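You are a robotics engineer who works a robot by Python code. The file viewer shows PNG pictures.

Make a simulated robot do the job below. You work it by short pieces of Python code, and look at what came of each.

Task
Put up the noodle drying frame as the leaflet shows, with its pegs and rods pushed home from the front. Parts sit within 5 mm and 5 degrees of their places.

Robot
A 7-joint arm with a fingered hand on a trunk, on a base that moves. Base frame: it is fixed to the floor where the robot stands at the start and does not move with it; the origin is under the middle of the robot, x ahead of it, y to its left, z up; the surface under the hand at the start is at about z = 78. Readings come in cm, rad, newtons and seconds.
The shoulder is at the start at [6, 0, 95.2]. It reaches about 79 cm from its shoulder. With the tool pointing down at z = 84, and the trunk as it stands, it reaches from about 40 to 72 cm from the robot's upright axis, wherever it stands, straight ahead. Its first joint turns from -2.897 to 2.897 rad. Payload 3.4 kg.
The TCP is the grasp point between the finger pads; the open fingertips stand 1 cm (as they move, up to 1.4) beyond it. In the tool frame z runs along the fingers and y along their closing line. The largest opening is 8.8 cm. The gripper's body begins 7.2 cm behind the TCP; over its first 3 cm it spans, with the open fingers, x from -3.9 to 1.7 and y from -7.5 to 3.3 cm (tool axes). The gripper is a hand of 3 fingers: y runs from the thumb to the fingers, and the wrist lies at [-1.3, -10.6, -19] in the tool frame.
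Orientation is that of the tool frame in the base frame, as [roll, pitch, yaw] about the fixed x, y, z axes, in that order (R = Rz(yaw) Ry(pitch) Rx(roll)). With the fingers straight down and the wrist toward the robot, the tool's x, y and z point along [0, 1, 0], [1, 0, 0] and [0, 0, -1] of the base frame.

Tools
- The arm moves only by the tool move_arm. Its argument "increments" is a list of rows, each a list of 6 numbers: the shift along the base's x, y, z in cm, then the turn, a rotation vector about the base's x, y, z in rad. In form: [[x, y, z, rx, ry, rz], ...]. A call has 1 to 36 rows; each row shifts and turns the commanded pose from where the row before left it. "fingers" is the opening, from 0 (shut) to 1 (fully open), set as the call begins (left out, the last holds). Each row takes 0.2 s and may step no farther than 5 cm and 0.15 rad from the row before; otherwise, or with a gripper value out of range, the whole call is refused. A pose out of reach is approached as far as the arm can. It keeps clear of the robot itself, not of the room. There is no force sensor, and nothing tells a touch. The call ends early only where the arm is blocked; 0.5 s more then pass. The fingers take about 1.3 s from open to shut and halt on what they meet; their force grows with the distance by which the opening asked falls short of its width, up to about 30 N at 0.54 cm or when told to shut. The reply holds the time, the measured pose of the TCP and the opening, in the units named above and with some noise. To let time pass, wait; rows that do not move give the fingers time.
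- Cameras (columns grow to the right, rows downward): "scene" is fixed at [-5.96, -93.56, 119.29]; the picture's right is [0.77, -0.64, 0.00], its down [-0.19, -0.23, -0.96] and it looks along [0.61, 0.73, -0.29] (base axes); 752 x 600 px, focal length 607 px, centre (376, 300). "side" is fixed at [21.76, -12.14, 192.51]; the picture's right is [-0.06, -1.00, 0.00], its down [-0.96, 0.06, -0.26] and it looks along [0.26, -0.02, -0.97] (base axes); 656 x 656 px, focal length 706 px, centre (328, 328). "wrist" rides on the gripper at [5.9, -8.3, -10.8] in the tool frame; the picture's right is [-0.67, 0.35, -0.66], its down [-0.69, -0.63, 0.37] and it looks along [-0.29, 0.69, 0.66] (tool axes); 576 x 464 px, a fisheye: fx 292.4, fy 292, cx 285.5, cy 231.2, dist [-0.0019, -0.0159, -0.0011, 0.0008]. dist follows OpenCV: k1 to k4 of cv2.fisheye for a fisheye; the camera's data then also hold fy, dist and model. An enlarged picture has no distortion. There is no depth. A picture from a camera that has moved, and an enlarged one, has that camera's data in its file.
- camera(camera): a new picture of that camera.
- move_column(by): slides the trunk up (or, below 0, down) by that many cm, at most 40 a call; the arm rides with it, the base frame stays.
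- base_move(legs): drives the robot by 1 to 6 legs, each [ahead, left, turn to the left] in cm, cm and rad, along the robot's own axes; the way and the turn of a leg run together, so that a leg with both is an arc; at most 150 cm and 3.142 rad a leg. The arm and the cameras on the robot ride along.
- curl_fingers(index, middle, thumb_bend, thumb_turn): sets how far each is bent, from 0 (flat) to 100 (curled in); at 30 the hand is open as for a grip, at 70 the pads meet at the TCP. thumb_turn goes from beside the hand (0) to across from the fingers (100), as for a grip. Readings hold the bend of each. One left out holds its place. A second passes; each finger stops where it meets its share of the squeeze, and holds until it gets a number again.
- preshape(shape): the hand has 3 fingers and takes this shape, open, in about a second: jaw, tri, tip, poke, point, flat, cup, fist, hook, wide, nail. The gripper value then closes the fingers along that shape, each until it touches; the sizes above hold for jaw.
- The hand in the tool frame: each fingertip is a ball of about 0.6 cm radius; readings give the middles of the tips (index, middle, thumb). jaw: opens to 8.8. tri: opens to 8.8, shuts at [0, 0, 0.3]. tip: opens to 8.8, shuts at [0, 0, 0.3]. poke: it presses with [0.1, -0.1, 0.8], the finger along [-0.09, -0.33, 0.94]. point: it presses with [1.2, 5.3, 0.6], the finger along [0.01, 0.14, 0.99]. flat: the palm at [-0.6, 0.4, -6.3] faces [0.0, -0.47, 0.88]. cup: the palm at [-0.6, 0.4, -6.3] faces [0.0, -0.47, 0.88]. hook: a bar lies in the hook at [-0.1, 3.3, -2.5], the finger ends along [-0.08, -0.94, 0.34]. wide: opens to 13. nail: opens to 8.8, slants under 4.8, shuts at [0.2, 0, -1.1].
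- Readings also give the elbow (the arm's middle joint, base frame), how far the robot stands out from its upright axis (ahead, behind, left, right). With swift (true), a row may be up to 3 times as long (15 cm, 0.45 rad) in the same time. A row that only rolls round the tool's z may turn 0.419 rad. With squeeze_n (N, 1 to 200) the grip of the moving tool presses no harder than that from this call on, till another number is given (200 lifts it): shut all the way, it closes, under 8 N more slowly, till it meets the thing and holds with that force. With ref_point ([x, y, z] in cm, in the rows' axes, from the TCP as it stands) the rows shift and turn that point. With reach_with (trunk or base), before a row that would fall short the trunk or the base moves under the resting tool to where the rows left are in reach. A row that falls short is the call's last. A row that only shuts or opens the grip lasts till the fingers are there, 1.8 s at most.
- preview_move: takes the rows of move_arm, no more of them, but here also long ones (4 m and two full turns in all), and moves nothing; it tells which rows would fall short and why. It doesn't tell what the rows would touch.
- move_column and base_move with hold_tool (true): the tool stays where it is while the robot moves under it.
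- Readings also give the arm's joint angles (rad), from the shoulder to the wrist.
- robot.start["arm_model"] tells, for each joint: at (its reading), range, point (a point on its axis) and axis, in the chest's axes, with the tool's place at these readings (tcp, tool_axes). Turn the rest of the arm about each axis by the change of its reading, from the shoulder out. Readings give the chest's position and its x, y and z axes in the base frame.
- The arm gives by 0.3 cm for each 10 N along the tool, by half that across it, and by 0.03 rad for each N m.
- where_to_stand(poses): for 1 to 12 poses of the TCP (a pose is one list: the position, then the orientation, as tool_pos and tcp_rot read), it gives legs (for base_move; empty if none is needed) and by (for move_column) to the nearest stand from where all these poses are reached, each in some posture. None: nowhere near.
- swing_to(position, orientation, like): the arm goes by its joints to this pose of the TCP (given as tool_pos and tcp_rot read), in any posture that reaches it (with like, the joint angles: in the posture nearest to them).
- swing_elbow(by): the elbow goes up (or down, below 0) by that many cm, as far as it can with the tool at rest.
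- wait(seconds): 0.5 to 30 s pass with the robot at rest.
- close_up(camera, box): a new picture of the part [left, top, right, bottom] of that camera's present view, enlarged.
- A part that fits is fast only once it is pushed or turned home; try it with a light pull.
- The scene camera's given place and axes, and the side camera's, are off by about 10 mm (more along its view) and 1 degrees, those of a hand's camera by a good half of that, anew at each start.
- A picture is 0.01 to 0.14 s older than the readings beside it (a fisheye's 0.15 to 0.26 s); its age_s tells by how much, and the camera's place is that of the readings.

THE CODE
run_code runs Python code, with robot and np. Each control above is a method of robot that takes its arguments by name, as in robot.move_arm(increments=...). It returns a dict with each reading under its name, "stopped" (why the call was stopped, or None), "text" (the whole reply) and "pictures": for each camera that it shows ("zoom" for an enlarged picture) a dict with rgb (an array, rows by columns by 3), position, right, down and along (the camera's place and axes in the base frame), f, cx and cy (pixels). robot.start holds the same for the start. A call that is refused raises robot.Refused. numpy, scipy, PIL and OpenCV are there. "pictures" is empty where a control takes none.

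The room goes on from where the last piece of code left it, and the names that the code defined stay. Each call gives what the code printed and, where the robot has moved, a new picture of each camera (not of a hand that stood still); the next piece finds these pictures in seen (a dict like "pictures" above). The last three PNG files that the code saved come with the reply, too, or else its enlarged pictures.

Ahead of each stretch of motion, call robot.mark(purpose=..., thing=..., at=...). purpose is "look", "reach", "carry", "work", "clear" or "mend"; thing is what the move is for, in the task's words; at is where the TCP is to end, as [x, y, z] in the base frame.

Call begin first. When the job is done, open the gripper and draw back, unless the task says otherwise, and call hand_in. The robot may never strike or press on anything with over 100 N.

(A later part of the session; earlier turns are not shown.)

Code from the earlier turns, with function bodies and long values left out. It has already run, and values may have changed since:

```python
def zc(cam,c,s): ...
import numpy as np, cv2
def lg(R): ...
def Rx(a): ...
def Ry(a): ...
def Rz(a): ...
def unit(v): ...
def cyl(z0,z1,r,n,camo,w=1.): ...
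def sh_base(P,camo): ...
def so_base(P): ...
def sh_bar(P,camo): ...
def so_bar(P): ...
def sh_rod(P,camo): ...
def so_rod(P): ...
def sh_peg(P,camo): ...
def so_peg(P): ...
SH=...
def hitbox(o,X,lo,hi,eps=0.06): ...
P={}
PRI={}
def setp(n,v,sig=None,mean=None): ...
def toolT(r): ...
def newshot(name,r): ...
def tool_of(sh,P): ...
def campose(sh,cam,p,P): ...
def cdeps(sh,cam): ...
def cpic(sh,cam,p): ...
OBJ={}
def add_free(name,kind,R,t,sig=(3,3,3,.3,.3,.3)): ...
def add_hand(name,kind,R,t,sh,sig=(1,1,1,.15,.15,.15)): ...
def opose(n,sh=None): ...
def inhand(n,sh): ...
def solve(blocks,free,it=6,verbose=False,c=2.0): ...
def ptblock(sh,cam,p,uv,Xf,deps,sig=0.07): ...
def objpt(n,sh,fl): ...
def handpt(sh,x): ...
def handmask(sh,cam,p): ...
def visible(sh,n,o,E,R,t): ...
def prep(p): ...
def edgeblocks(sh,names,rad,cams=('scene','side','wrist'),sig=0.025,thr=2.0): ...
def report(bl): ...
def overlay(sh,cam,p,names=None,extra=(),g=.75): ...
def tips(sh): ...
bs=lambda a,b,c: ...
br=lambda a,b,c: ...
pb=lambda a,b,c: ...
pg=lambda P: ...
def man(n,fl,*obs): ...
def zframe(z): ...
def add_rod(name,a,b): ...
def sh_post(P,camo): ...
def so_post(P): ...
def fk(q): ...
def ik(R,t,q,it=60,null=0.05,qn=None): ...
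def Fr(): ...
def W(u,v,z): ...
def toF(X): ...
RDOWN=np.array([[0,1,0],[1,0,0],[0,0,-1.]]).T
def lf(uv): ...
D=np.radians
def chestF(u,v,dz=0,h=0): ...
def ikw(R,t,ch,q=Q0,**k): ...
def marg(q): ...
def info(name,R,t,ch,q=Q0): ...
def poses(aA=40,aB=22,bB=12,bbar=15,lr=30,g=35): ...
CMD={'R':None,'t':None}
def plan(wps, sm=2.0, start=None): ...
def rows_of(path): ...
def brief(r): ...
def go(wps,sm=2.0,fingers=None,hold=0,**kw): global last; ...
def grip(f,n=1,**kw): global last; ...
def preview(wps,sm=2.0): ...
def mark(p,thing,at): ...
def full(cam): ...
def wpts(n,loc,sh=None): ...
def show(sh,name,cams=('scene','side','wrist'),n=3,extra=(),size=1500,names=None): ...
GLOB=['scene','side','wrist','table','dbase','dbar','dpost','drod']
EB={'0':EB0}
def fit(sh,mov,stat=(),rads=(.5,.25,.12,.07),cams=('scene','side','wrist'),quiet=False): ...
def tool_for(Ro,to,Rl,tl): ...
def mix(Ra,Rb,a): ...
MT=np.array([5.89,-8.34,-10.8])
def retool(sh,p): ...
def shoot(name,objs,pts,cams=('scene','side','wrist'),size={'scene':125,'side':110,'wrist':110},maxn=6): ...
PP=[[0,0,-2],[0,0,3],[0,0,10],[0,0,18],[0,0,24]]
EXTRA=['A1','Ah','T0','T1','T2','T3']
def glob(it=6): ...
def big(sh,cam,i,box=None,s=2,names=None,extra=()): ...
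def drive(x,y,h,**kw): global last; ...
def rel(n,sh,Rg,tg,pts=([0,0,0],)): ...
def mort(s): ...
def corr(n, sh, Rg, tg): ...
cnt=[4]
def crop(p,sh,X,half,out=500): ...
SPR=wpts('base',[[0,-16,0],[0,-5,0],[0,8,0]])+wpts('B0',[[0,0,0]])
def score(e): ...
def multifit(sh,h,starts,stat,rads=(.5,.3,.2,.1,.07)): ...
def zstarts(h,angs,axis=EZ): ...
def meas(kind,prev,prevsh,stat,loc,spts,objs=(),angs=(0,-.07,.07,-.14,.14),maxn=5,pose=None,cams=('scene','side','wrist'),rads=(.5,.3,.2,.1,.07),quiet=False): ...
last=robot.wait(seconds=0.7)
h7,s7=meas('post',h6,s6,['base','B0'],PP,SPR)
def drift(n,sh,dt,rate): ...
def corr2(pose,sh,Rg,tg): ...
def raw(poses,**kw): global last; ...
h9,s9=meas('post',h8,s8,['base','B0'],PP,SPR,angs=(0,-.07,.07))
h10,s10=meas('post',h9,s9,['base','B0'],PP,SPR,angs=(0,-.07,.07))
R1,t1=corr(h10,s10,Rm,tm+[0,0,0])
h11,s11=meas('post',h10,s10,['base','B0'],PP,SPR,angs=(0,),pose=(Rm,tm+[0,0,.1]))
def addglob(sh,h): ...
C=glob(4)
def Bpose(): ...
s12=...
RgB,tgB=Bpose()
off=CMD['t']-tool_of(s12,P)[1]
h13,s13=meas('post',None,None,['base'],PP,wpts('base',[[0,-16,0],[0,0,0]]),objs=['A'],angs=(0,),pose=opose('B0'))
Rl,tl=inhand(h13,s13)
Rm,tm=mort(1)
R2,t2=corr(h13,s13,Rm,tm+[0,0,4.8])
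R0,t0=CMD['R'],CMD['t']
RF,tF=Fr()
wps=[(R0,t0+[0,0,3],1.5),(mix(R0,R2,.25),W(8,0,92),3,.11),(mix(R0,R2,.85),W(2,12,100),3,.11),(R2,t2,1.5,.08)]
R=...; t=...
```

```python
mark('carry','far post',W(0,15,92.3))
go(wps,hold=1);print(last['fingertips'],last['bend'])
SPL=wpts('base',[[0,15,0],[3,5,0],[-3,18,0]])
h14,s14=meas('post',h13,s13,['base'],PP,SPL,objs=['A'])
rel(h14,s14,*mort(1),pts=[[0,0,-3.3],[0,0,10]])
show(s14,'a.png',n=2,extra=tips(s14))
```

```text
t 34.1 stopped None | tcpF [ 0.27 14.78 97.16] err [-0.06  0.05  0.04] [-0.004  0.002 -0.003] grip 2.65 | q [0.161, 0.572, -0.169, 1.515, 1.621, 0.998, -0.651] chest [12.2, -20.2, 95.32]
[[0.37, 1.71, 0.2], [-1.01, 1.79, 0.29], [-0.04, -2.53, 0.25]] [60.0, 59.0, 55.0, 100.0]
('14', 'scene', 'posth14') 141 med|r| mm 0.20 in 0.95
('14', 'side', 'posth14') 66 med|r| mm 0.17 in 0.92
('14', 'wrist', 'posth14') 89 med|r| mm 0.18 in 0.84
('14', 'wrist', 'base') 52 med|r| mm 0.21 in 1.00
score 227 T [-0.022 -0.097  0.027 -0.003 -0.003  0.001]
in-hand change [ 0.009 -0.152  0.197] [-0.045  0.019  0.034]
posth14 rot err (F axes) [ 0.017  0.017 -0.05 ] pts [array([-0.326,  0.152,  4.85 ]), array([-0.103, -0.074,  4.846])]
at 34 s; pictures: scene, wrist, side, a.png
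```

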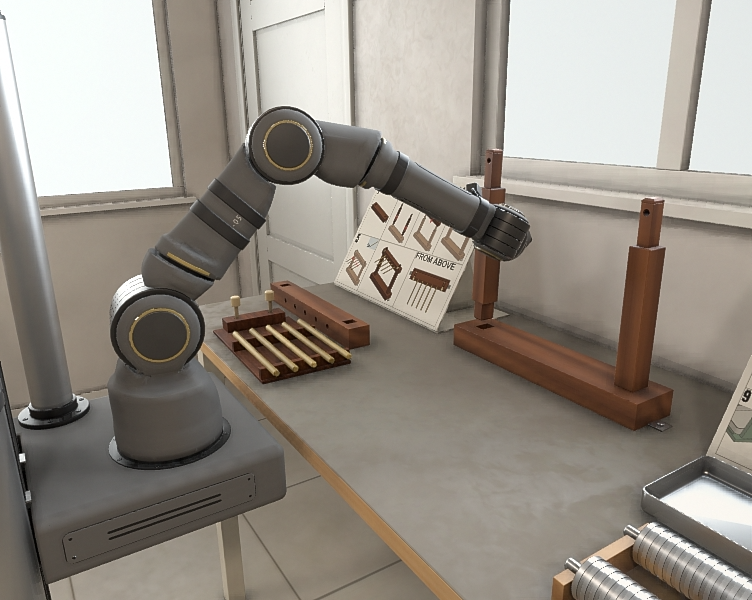

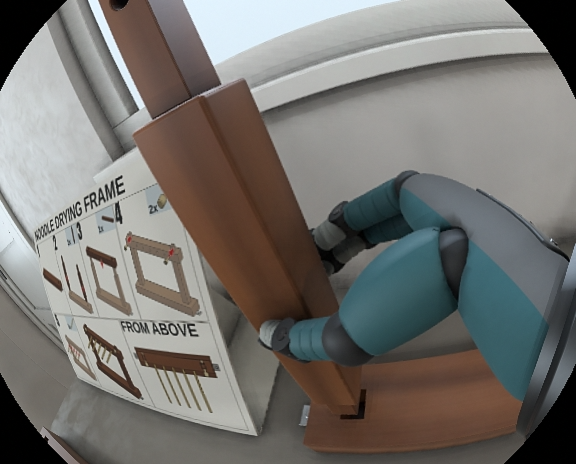

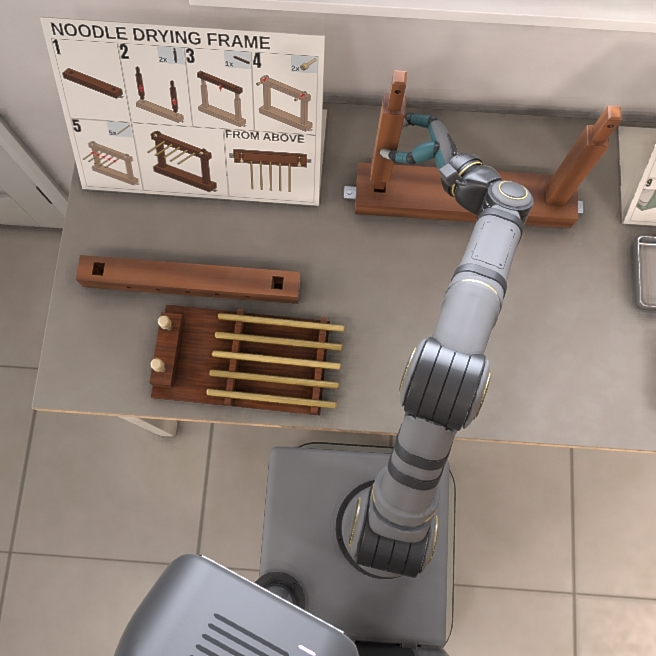

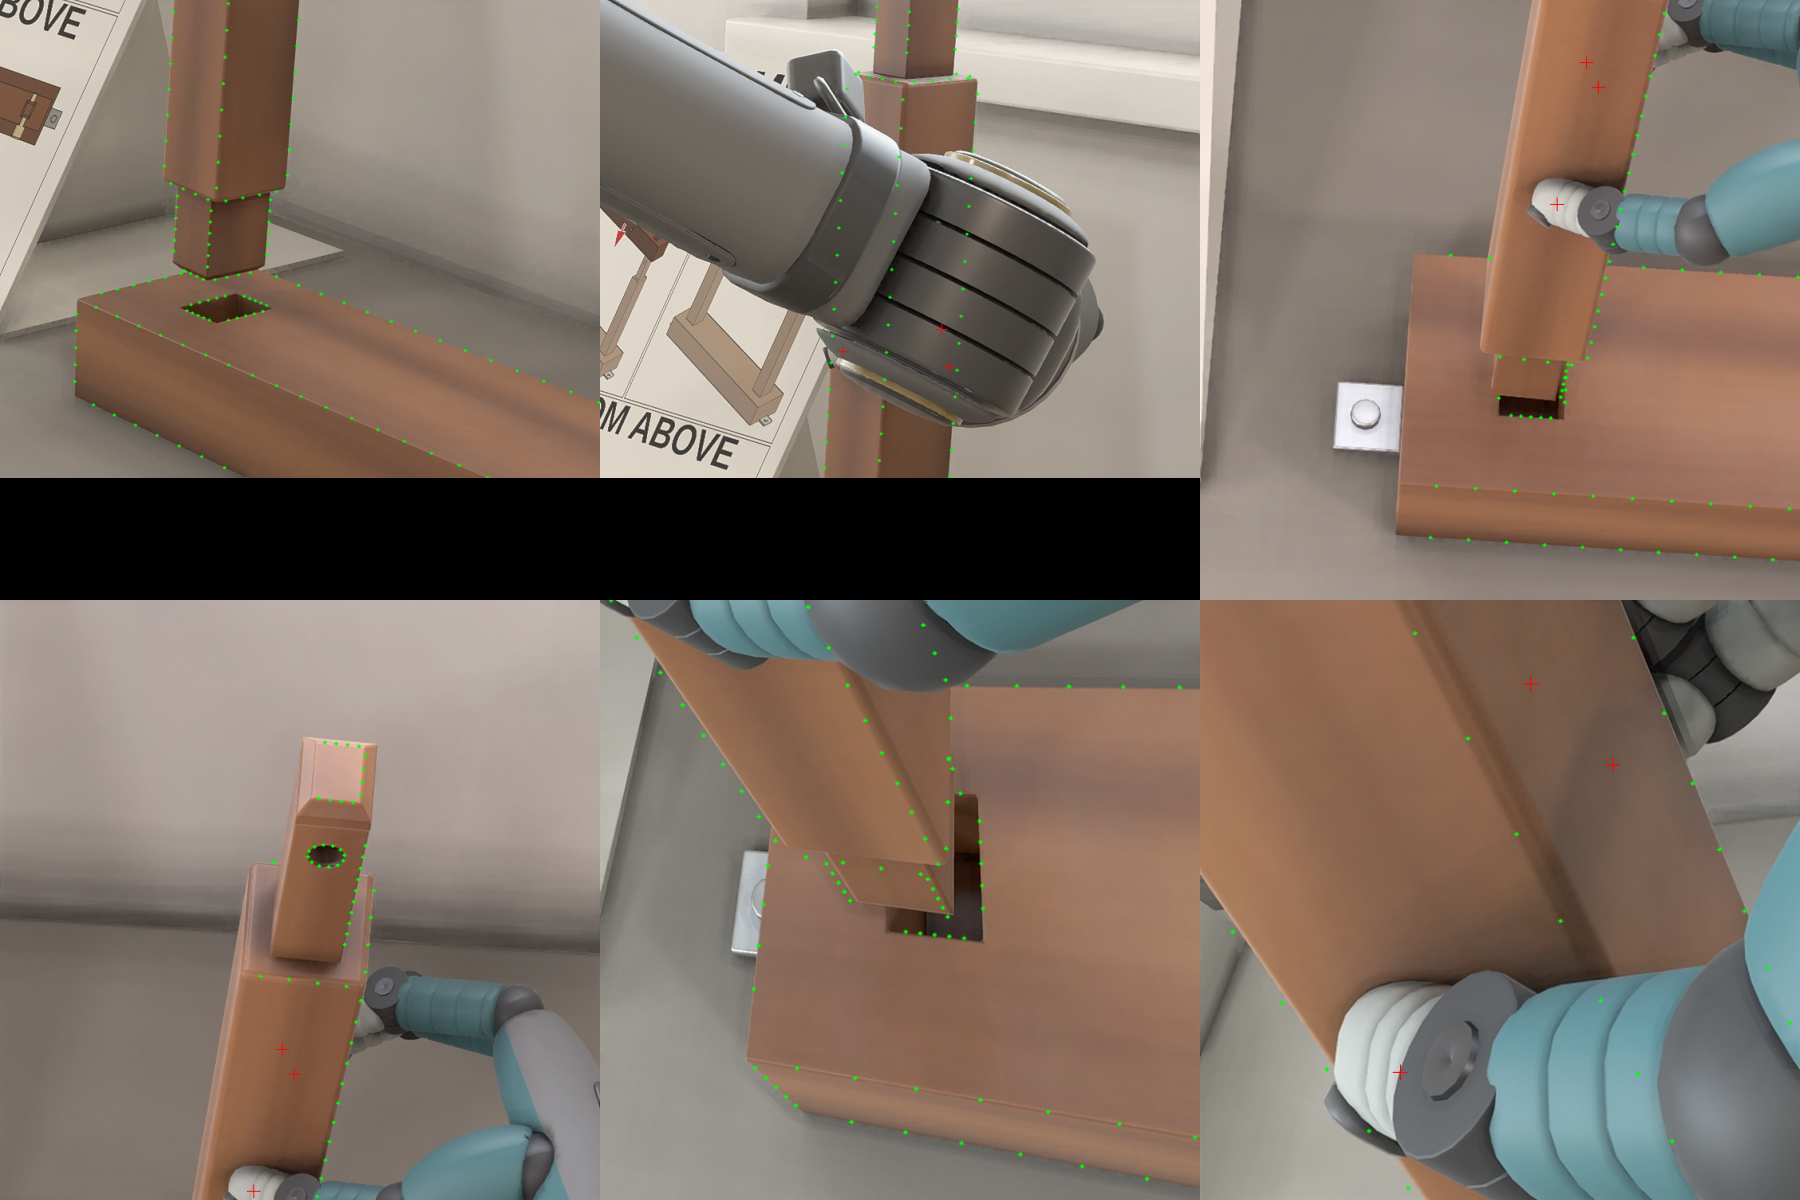

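```python
Rm,tm=mort(1)
R1,t1=corr(h14,s14,Rm,tm+[0,0,3.7])
go([(R1,t1,.6,.03)],sm=1,hold=1);print(last['fingertips'],last['bend'])
h15,s15=meas('post',h14,s14,['base'],PP,SPL,objs=['A'],angs=(0,-.06,.06))
rel(h15,s15,*mort(1),pts=[[0,0,-3.3],[0,0,10]])
show(s15,'a.png',n=1,extra=tips(s15))
```

```text
t 35.1 stopped None | tcpF [ 0.16 14.82 95.98] err [-0.28  0.03 -0.01] [0.003 0.003 0.002] grip 2.65 | q [0.175, 0.623, -0.162, 1.471, 1.607, 1.047, -0.686] chest [12.2, -20.2, 95.32]
[[0.37, 1.71, 0.2], [-1.01, 1.79, 0.29], [-0.04, -2.53, 0.25]] [60.0, 59.0, 55.0, 100.0]
('15', 'scene', 'posth15') 139 med|r| mm 0.18 in 0.94
('15', 'side', 'posth15') 71 med|r| mm 0.22 in 0.96
('15', 'wrist', 'posth15') 92 med|r| mm 0.13 in 0.99
('15', 'wrist', 'base') 50 med|r| mm 0.28 in 0.88
score 271 T [-0.085 -0.113  0.126  0.003 -0.007 -0.002]
in-hand change [-0.005  0.094 -0.002] [-0.002 -0.002 -0.002]
posth15 rot err (F axes) [ 0.01  -0.002 -0.   ] pts [array([-0.038,  0.243,  3.743]), array([-0.062,  0.109,  3.743])]
at 35 s; pictures: scene, wrist, side, a.png
```

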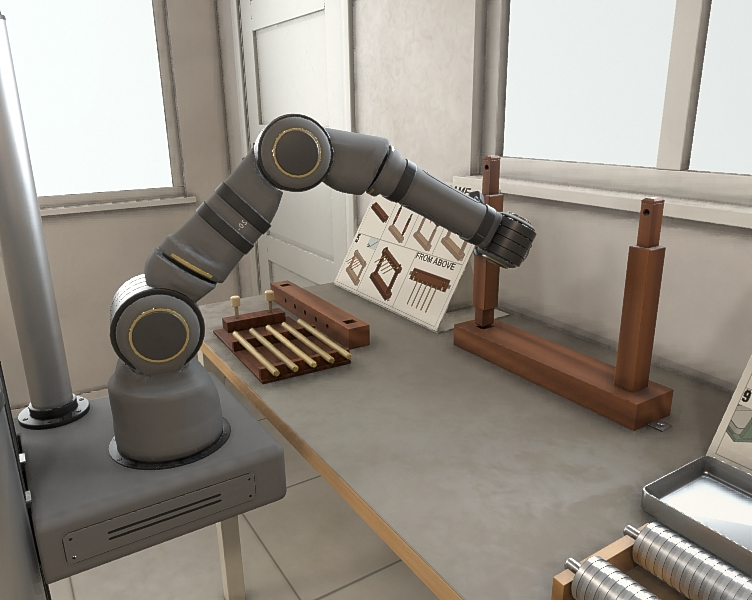

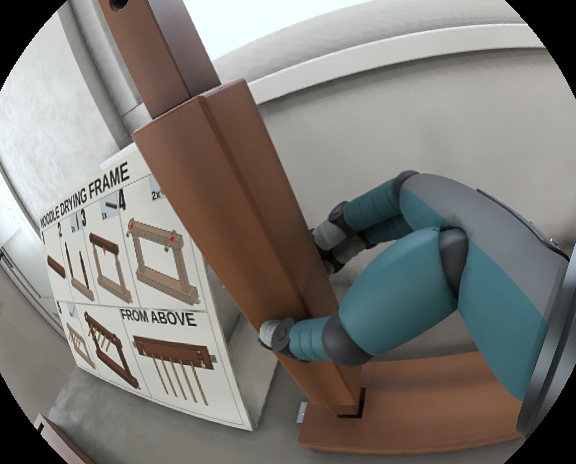

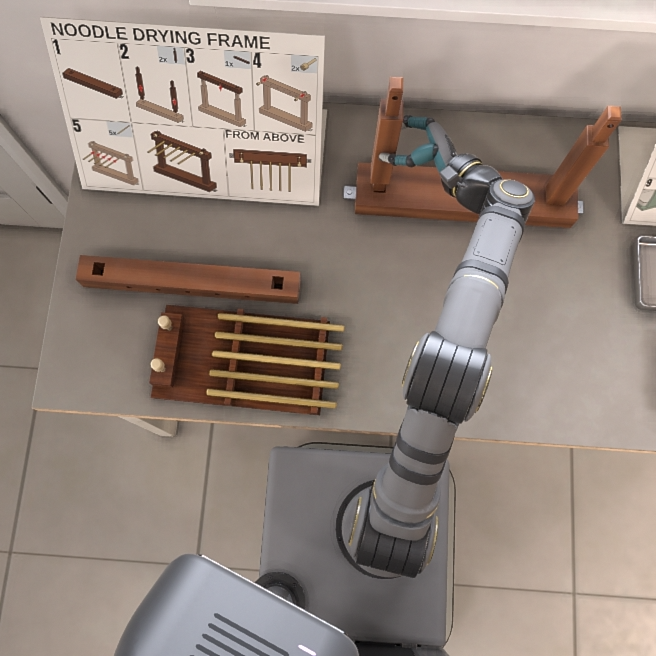

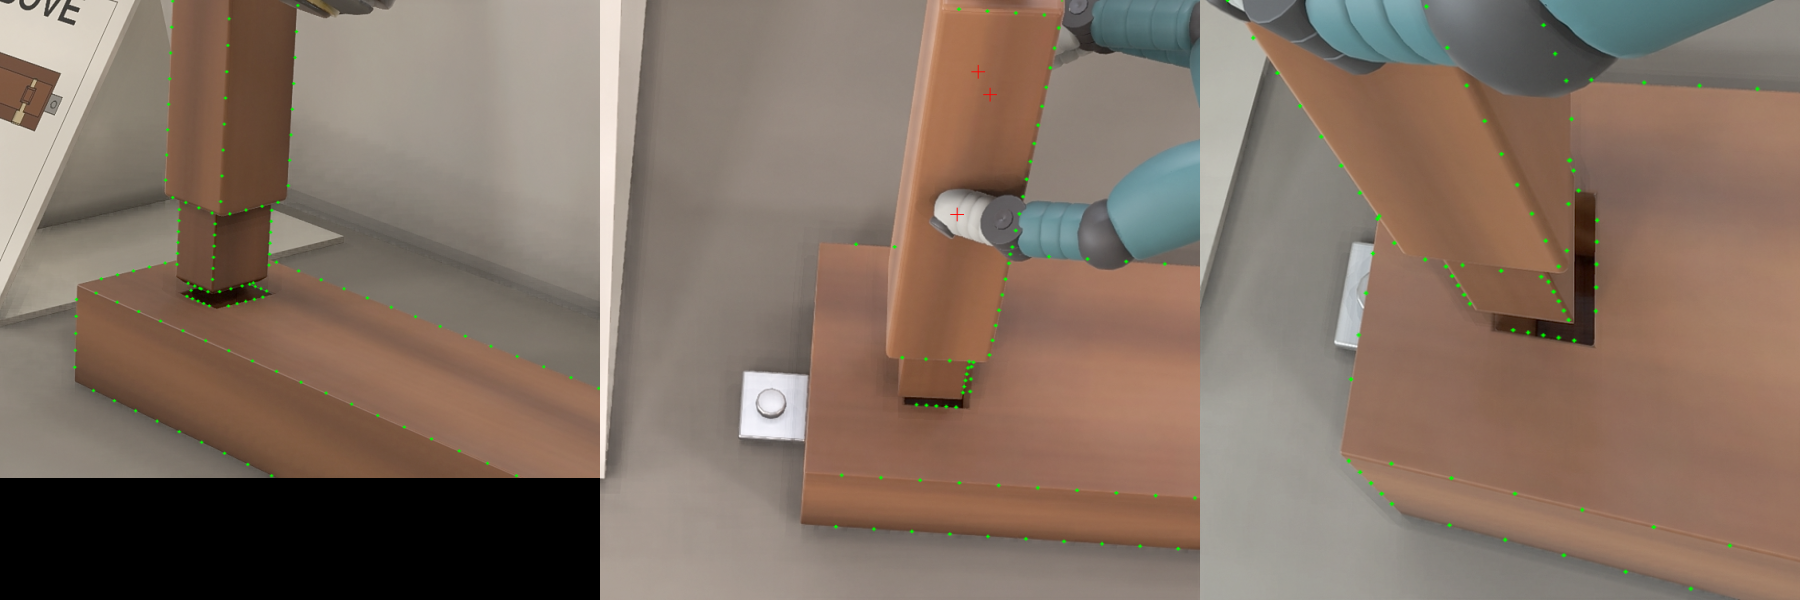

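```python
R1,t1=corr(h15,s15,Rm,tm+[0,0,3.6])
raw([(R1,t1),(R1,t1-[0,0,.45]),(R1,t1-[0,0,.95])])
h16,s16=meas('post',h15,s15,['base'],PP,SPL,objs=['A'],angs=(0,))
rel(h16,s16,*mort(1),pts=[[0,0,-3.3],[0,0,10]])
R,t=opose(h16,s16)
if t[2]-tm[2]<2.9:
    mark('work','far post',W(0,15,92.2))
    R1,t1=corr(h16,s16,Rm,tm)
    go([(R1,t1+[0,0,1.8],.6),(R1,t1-[0,0,.45],.6)],sm=1)
    h17,s17=meas('post',h16,s16,['base'],PP,SPL,objs=['A'],angs=(0,),pose=(Rm,tm+[0,0,.1]))
    rel(h17,s17,*mort(1),pts=[[0,0,-3.3],[0,0,10],[0,0,26]])
    show(s17,'a.png',n=1,extra=tips(s17))
else: show(s16,'a.png',n=1)
```

```text
t 36.2 stopped None | tcpF [ 0.47 14.76 94.92] err [-0.04  0.04  0.02] [ 0.001 -0.     0.001] grip 2.64 | q [0.176, 0.648, -0.159, 1.466, 1.613, 1.042, -0.712] chest [12.2, -20.2, 95.32]
('16', 'scene', 'posth16') 128 med|r| mm 0.16 in 0.97
('16', 'side', 'posth16') 70 med|r| mm 0.24 in 0.99
('16', 'wrist', 'posth16') 95 med|r| mm 0.12 in 0.99
('16', 'wrist', 'base') 41 med|r| mm 0.14 in 1.00
score 251 T [-0.09   0.048 -0.017  0.003 -0.     0.004]
in-hand change [-0.014 -0.109 -0.009] [ 0.002 -0.001  0.012]
posth16 rot err (F axes) [-0.003  0.013  0.003] pts [array([-0.033, -0.032,  2.645]), array([0.141, 0.014, 2.644])]
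t 37.9 stopped None | tcpF [ 0.29 14.71 92.23] err [-0.07  0.01  0.42] [ 0.003 -0.001  0.002] grip 2.59 | q [0.194, 0.691, -0.138, 1.497, 1.667, 1.042, -0.812] chest [12.0, -20.33, 95.28]
('17', 'scene', 'posth17') 108 med|r| mm 0.19 in 0.96
('17', 'side', 'posth17') 65 med|r| mm 0.29 in 0.94
('17', 'wrist', 'posth17') 49 med|r| mm 0.13 in 0.96
('17', 'wrist', 'base') 26 med|r| mm 0.08 in 1.00
score 188 T [-0.077 -0.033  0.075  0.001  0.001  0.003]
in-hand change [0.093 0.079 0.002] [-0.011 -0.002 -0.004]
posth17 rot err (F axes) [-0.002 -0.004 -0.007] pts [array([-0.036, -0.048,  0.074]), array([-0.086, -0.028,  0.074]), array([-0.145, -0.003,  0.074])]
at 38 s; pictures: scene, wrist, side, a.png
```

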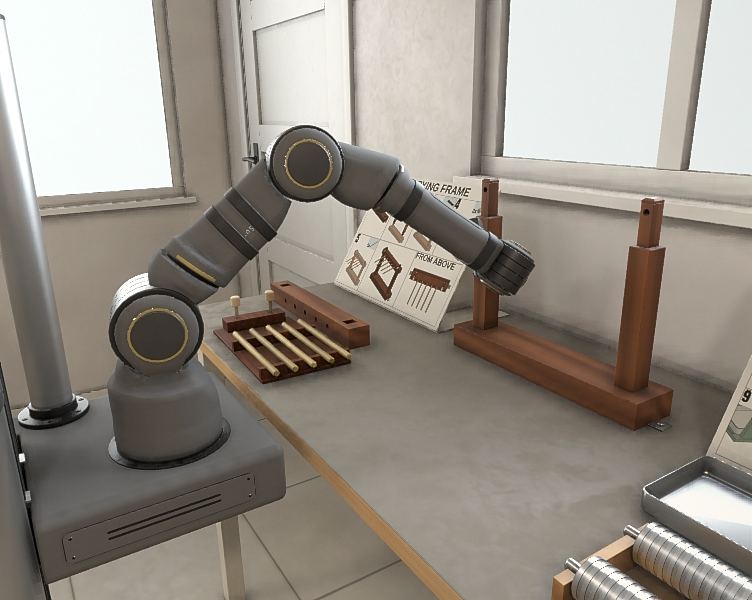

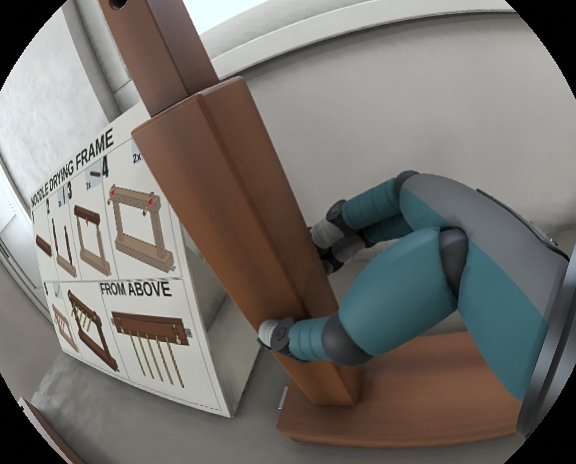

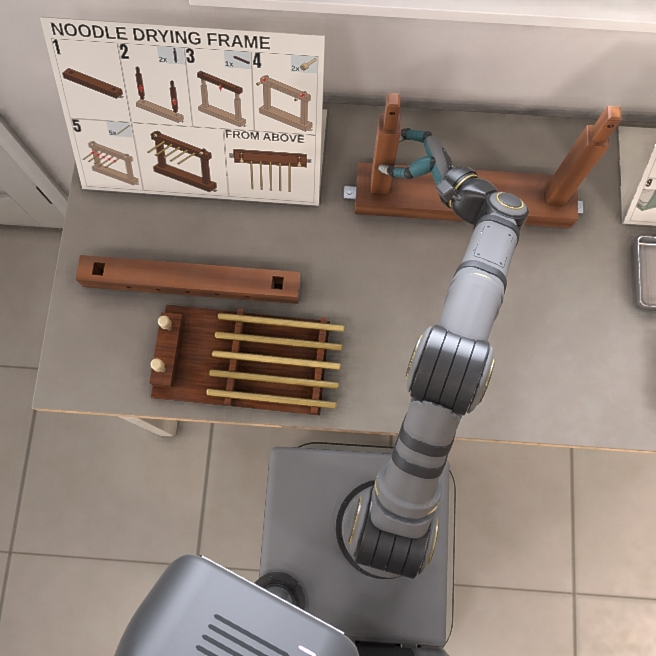

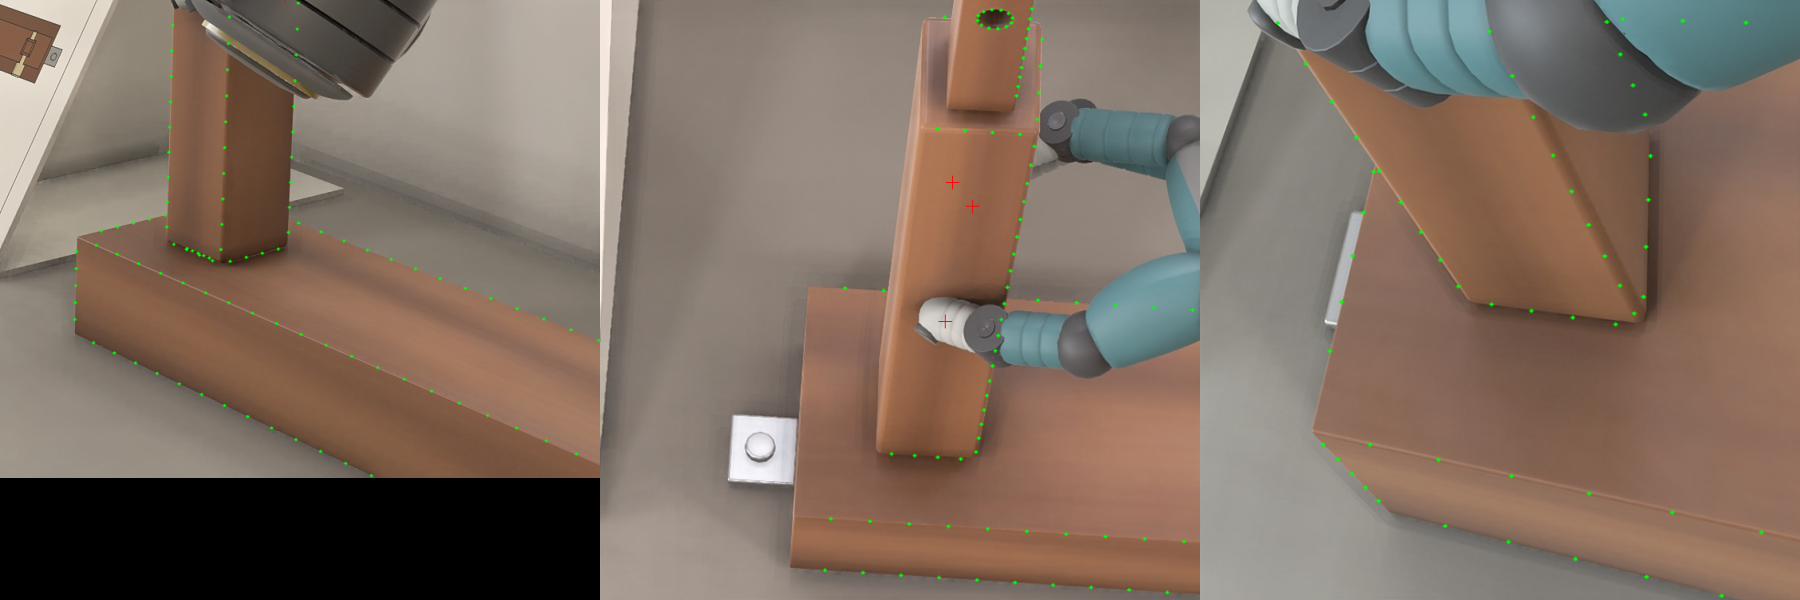

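```python
add_free('B','post',*opose(h17,s17))
RF,tF=Fr()
def barpose():
    Rb,tb=opose('bar0');R=Rb@Ry(-D(4))@RDOWN;return R,tb+[0,0,3.1]+R@[0.1,0.15,0]
Rg,tg=barpose();R0,t0=CMD['R'],CMD['t']
wps=[(R0,t0-R0[:,2]*5.5,2.2),(mix(R0,Rg,.2),W(-12,11,95),3.5,.12),(mix(R0,Rg,.9),W(-18.5,42,92),4.2,.12),(Rg,tg+[0,0,4.5],2.5,.1)]
preview(wps+[(Rg,tg,2)])
mark('clear','far post',wps[0][1])
raw([(R0,t0+[0,0,.2]),(R0,t0+[0,0,.4]),(R0,t0+[0,0,.4]),(R0,t0+[0,0,.4])],fingers=.72)
mark('reach','top bar',tg)
go(wps);print(last['fingertips'])
cnt[0]=18
s18=shoot('18',['base','A','B','bar0'],wpts('bar0',[[0,15,4],[0,5,2],[0,-5,2],[0,-15,4]])+wpts('A',[[0,0,2],[0,0,12],[0,0,24]])+wpts('B',[[0,0,2],[0,0,12],[0,0,24]]),maxn=8)
fit(s18,['A','B'],['bar0'],rads=(.2,.1,.07),cams=('scene','side'));rel('A',s18,*mort(-1),pts=[[0,0,0],[0,0,26]]);rel('B',s18,*mort(1),pts=[[0,0,0],[0,0,26]])
print('tool',toF(tool_of(s18,P)[1]),'cmd',toF(CMD['t']))
show(s18,'a.png',n=3,extra=tips(s18))
```

```text
21 rows
every row is in reach
fingertips at the last pose, as now bent (base frame): [[62.2, 8.9, 80.8], [62.0, 7.5, 80.9], [58.0, 9.0, 80.7]]
t 39.1 stopped None | tcpF [ 0.29 14.73 92.26] err [-0.07  0.03  0.05] [0.001 0.002 0.004] grip 6.49 | q [0.194, 0.688, -0.138, 1.497, 1.663, 1.042, -0.808] chest [12.05, -20.33, 95.25]
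t 43.6 stopped None | tcpF [-18.74  46.3   85.58] err [-0.13  0.11  0.02] [-0.001 -0.004 -0.004] grip 6.36 | q [-0.461, 0.51, 0.559, 1.674, -1.164, 0.904, 1.641] chest [12.17, -20.3, 95.3]
[[0.47, 3.76, 0.33], [-0.88, 3.83, 0.41], [-0.05, -3.81, 0.34]]
('18', 'scene', 'A') 136 med|r| mm 0.12 in 0.99
('18', 'scene', 'B') 135 med|r| mm 0.14 in 0.98
('18', 'side', 'A') 131 med|r| mm 0.15 in 0.96
('18', 'side', 'B') 66 med|r| mm 0.14 in 0.94
('18', 'wrist', 'bar0') 164 med|r| mm 0.02 in 1.00
T [-0.069 -0.032 -0.119 -0.001  0.    -0.   ]
A posF [  0.032 -15.012  81.959] sd [0.022 0.015 0.012 0.001 0.001 0.006]
B posF [-0.115 14.908 81.966] sd [0.033 0.027 0.015 0.001 0.002 0.009]
A rot err (F axes) [ 0.001  0.    -0.019] pts [array([ 0.032, -0.009,  0.047]), array([ 0.034, -0.031,  0.047])]
B rot err (F axes) [-0.003  0.004 -0.009] pts [array([-0.115, -0.095,  0.053]), array([-0.006, -0.018,  0.052])]
tool [-18.861  46.254  85.593] cmd [-18.592  46.202  85.559]
at 44 s; pictures: scene, wrist, side, a.png
```

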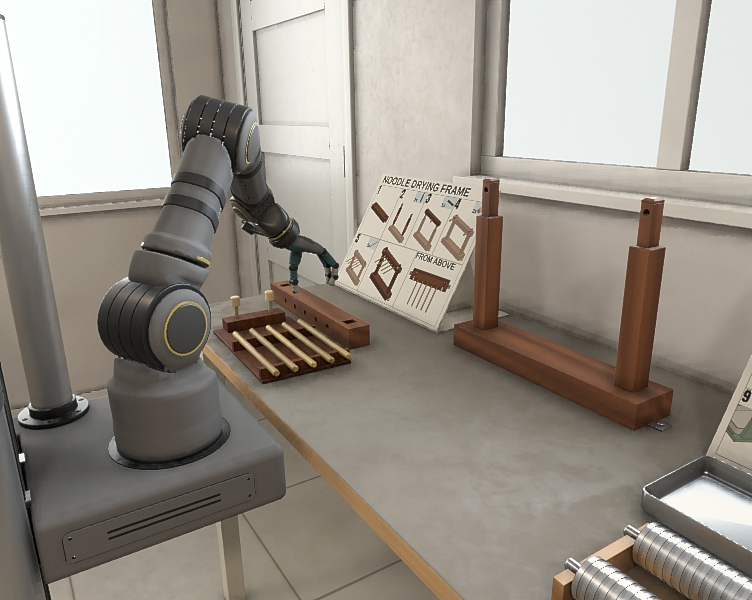

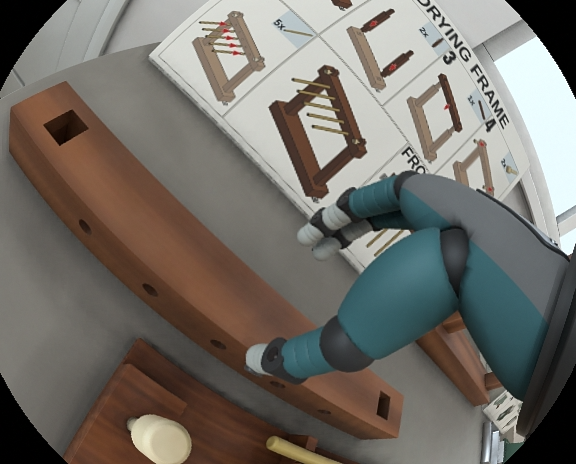

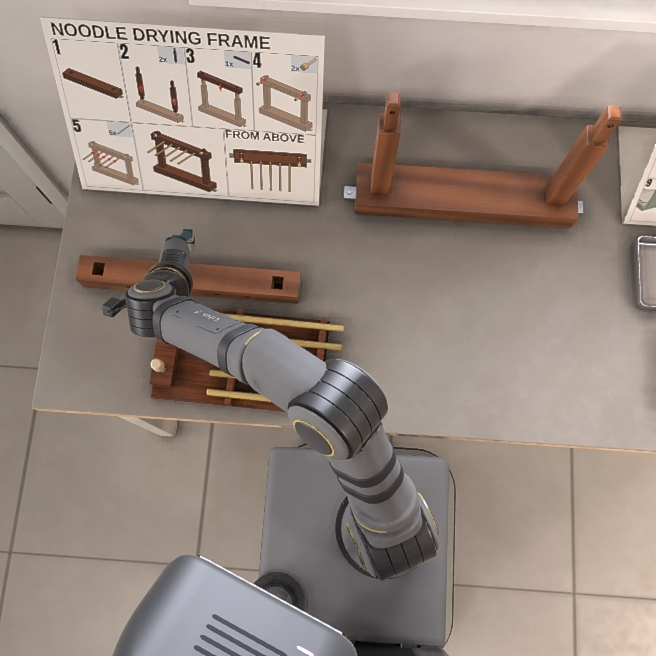

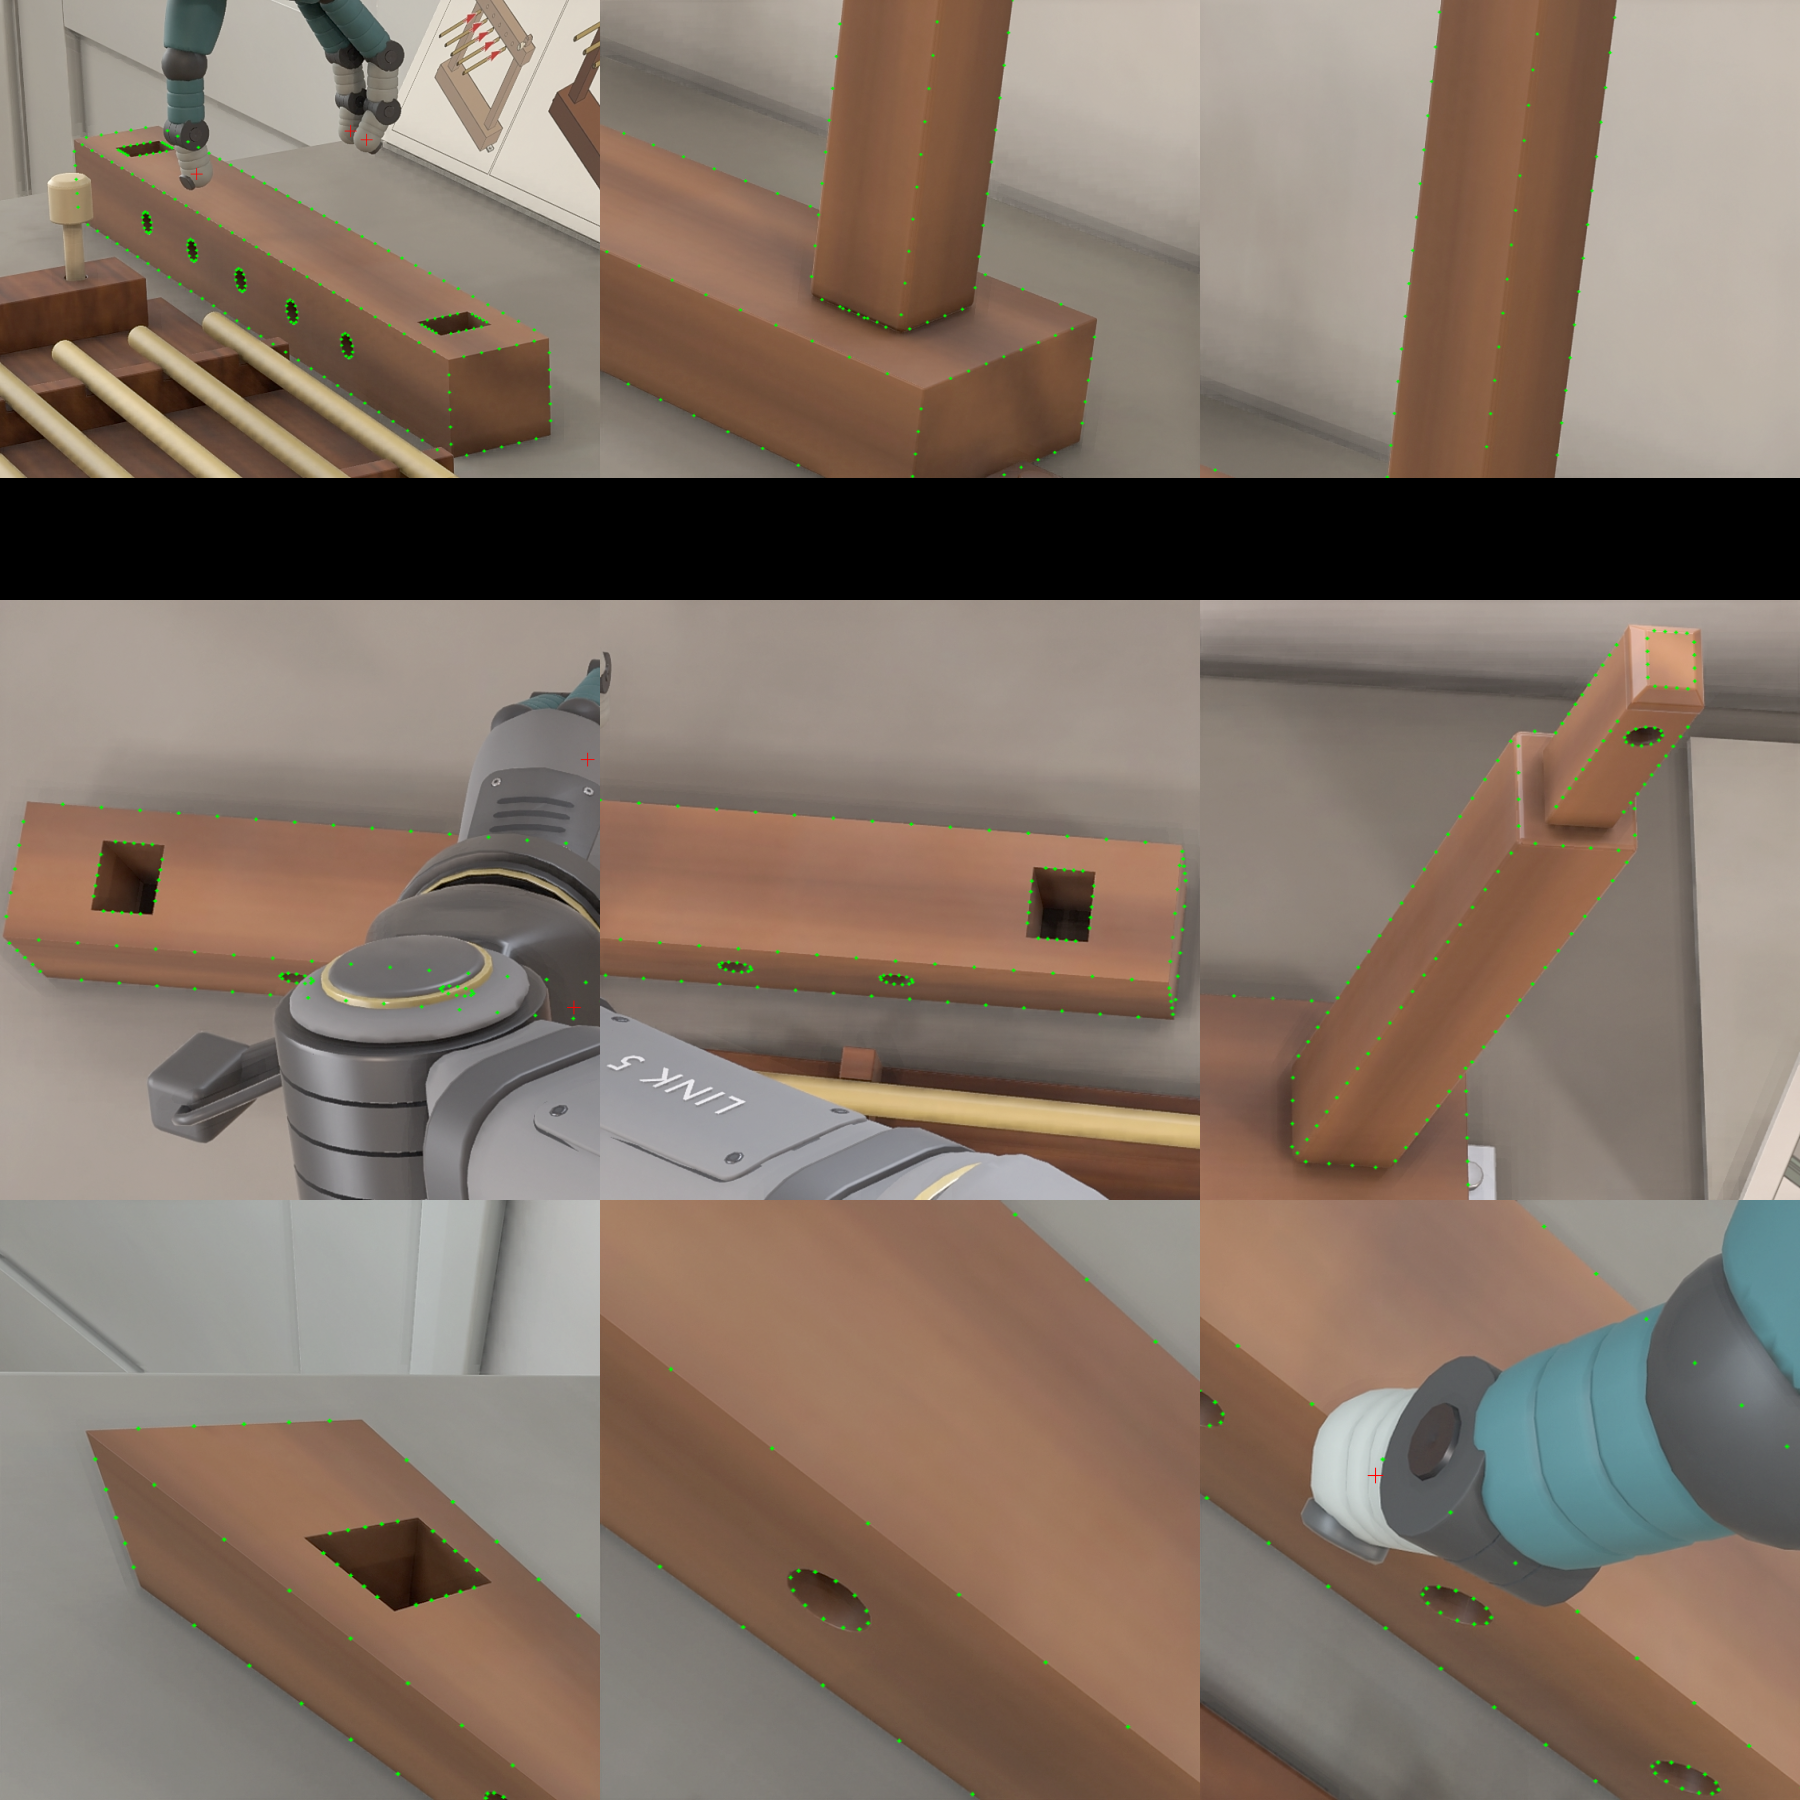

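```python
def visible(sh,n,o,E,R,t):
    X=E[:,:3]@R.T+t;v=unit(o-X);d1=(E[:,6:9]@R.T*v).sum(1);d2=(E[:,9:12]@R.T*v).sum(1);mx=np.maximum(d1,d2);mn=np.minimum(d1,d2)
    same=np.abs(d1-d2)<1e-9
    ok=np.where(same,mx>.08,mx>0.0)&~((mn>0)&(mn<0.06))
    for m in sh['objs']:
        Rm,tm=opose(m,sh)
        for lo,hi in SH[OBJ[m][0]][1](P): ok&=~hitbox((o-tm)@Rm,(X-tm)@Rm,lo,hi)
    return X,ok,(mn>0)&~same
s18['tiles']['wrist'].append(zc('wrist',(160,425),80))
fit(s18,['A','B'],['bar0'],rads=(.2,.1,.07),cams=('scene','side'));rel('A',s18,*mort(-1),pts=[[0,0,0],[0,0,26]]);rel('B',s18,*mort(1),pts=[[0,0,0],[0,0,26]])
for s,h in((s16,h16),(s17,h17),(s15,h15),(s13,h13)):
    s['e']=edgeblocks(s,[h],.08);addglob(s,h);PRI['T'+s['name']]=(np.zeros(6),np.array([.08]*3+[.003]*3))
addglob(s18,'A');EXTRA.append('B');glob(4)
for n in GLOB+['base']: print(n,P[n])
rel('A',s18,*mort(-1),pts=[[0,0,0],[0,0,26]]);rel('B',s18,*mort(1),pts=[[0,0,0],[0,0,26]])
Rg,tg=barpose();off=CMD['t']-tool_of(s18,P)[1];print(off)
go([(Rg,tg+off*[.7,.7,0],1.4)])
grip(0,n=2,squeeze_n=16)
BP=[[0,16,2],[0,8,2],[0,0,2],[0,-8,2],[0,-16,2]]
h19,s19=meas('bar',None,None,[],BP,[],angs=(0,),pose=opose('bar0'))
R,t=opose(h19,s19);print(t-opose('bar0')[1],lg(R@opose('bar0')[0].T),inhand(h19,s19)[1])
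show(s19,'a.png',n=3,extra=tips(s19))
```

```text
('18', 'scene', 'A') 136 med|r| mm 0.12 in 0.99
('18', 'scene', 'B') 134 med|r| mm 0.13 in 0.97
('18', 'side', 'A') 131 med|r| mm 0.15 in 0.96
('18', 'side', 'B') 95 med|r| mm 0.17 in 0.91
('18', 'wrist', 'bar0') 164 med|r| mm 0.03 in 1.00
T [-0.068 -0.031 -0.12  -0.001  0.    -0.001]
A posF [  0.031 -15.012  81.959] sd [0.022 0.015 0.011 0.001 0.001 0.006]
B posF [-0.131 14.896 81.961] sd [0.028 0.018 0.014 0.001 0.001 0.006]
A rot err (F axes) [ 0.001  0.    -0.018] pts [array([ 0.031, -0.009,  0.046]), array([ 0.034, -0.032,  0.046])]
B rot err (F axes) [-0.004  0.005 -0.008] pts [array([-0.131, -0.108,  0.048]), array([-0.   , -0.012,  0.048])]
scene [0.538 1.495 0.114 0.007 0.014 0.007]
side [-0.515 -0.283  1.07  -0.001  0.006  0.005]
wrist [-0.592 -0.102  0.73   0.006 -0.004  0.008]
table [77.943]
dbase [ 7.974 37.967  3.965 15.009  2.852  2.076]
dbar [ 4.397 37.003  4.002  2.256  1.899  5.002  2.028  0.505]
dpost [ 3.383 19.989  2.793  1.985  3.318  2.155  1.758  6.284  4.489  0.449  3.112  0.033]
drod [ 0.497 20.979]
base [ 73.07  -39.593  -0.128]
A rot err (F axes) [ 0.001  0.001 -0.019] pts [array([ 0.031, -0.005,  0.052]), array([ 0.048, -0.021,  0.052])]
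B rot err (F axes) [-0.004  0.005 -0.006] pts [array([-0.117, -0.103,  0.051]), array([0.021, 0.003, 0.05 ])]
[ 0.216 -0.098 -0.032]
t 46.0 stopped None | tcpF [-18.65  46.22  81.21] err [-0.22  0.07  0.16] [-0.    -0.002 -0.004] grip 6.36 | q [-0.476, 0.6, 0.536, 1.698, -1.286, 0.862, 1.766] chest [12.06, -20.15, 95.16]
t 47.7 stopped None | tcpF [-18.66  46.17  81.22] err [-0.24  0.02  0.17] [-0.    -0.002 -0.004] grip 3.76 | q [-0.475, 0.599, 0.536, 1.7, -1.285, 0.862, 1.766] chest [12.06, -20.15, 95.16]
tips [[0.46, 2.27, 0.27], [-1.01, 2.39, 0.3], [-0.01, -2.8, 0.29]] bend [55.0, 54.0, 52.0, 100.0]
('19', 'scene', 'barh19') 207 med|r| mm 0.07 in 0.99
('19', 'side', 'barh19') 183 med|r| mm 0.05 in 1.00
('19', 'wrist', 'barh19') 136 med|r| mm 0.66 in 0.34
score 408 T [0. 0. 0. 0. 0. 0.]
[-0.012  0.     0.005] [-0.  0. -0.] [-0.21  -0.386  3.2  ]
at 48 s; pictures: scene, wrist, side, a.png
```

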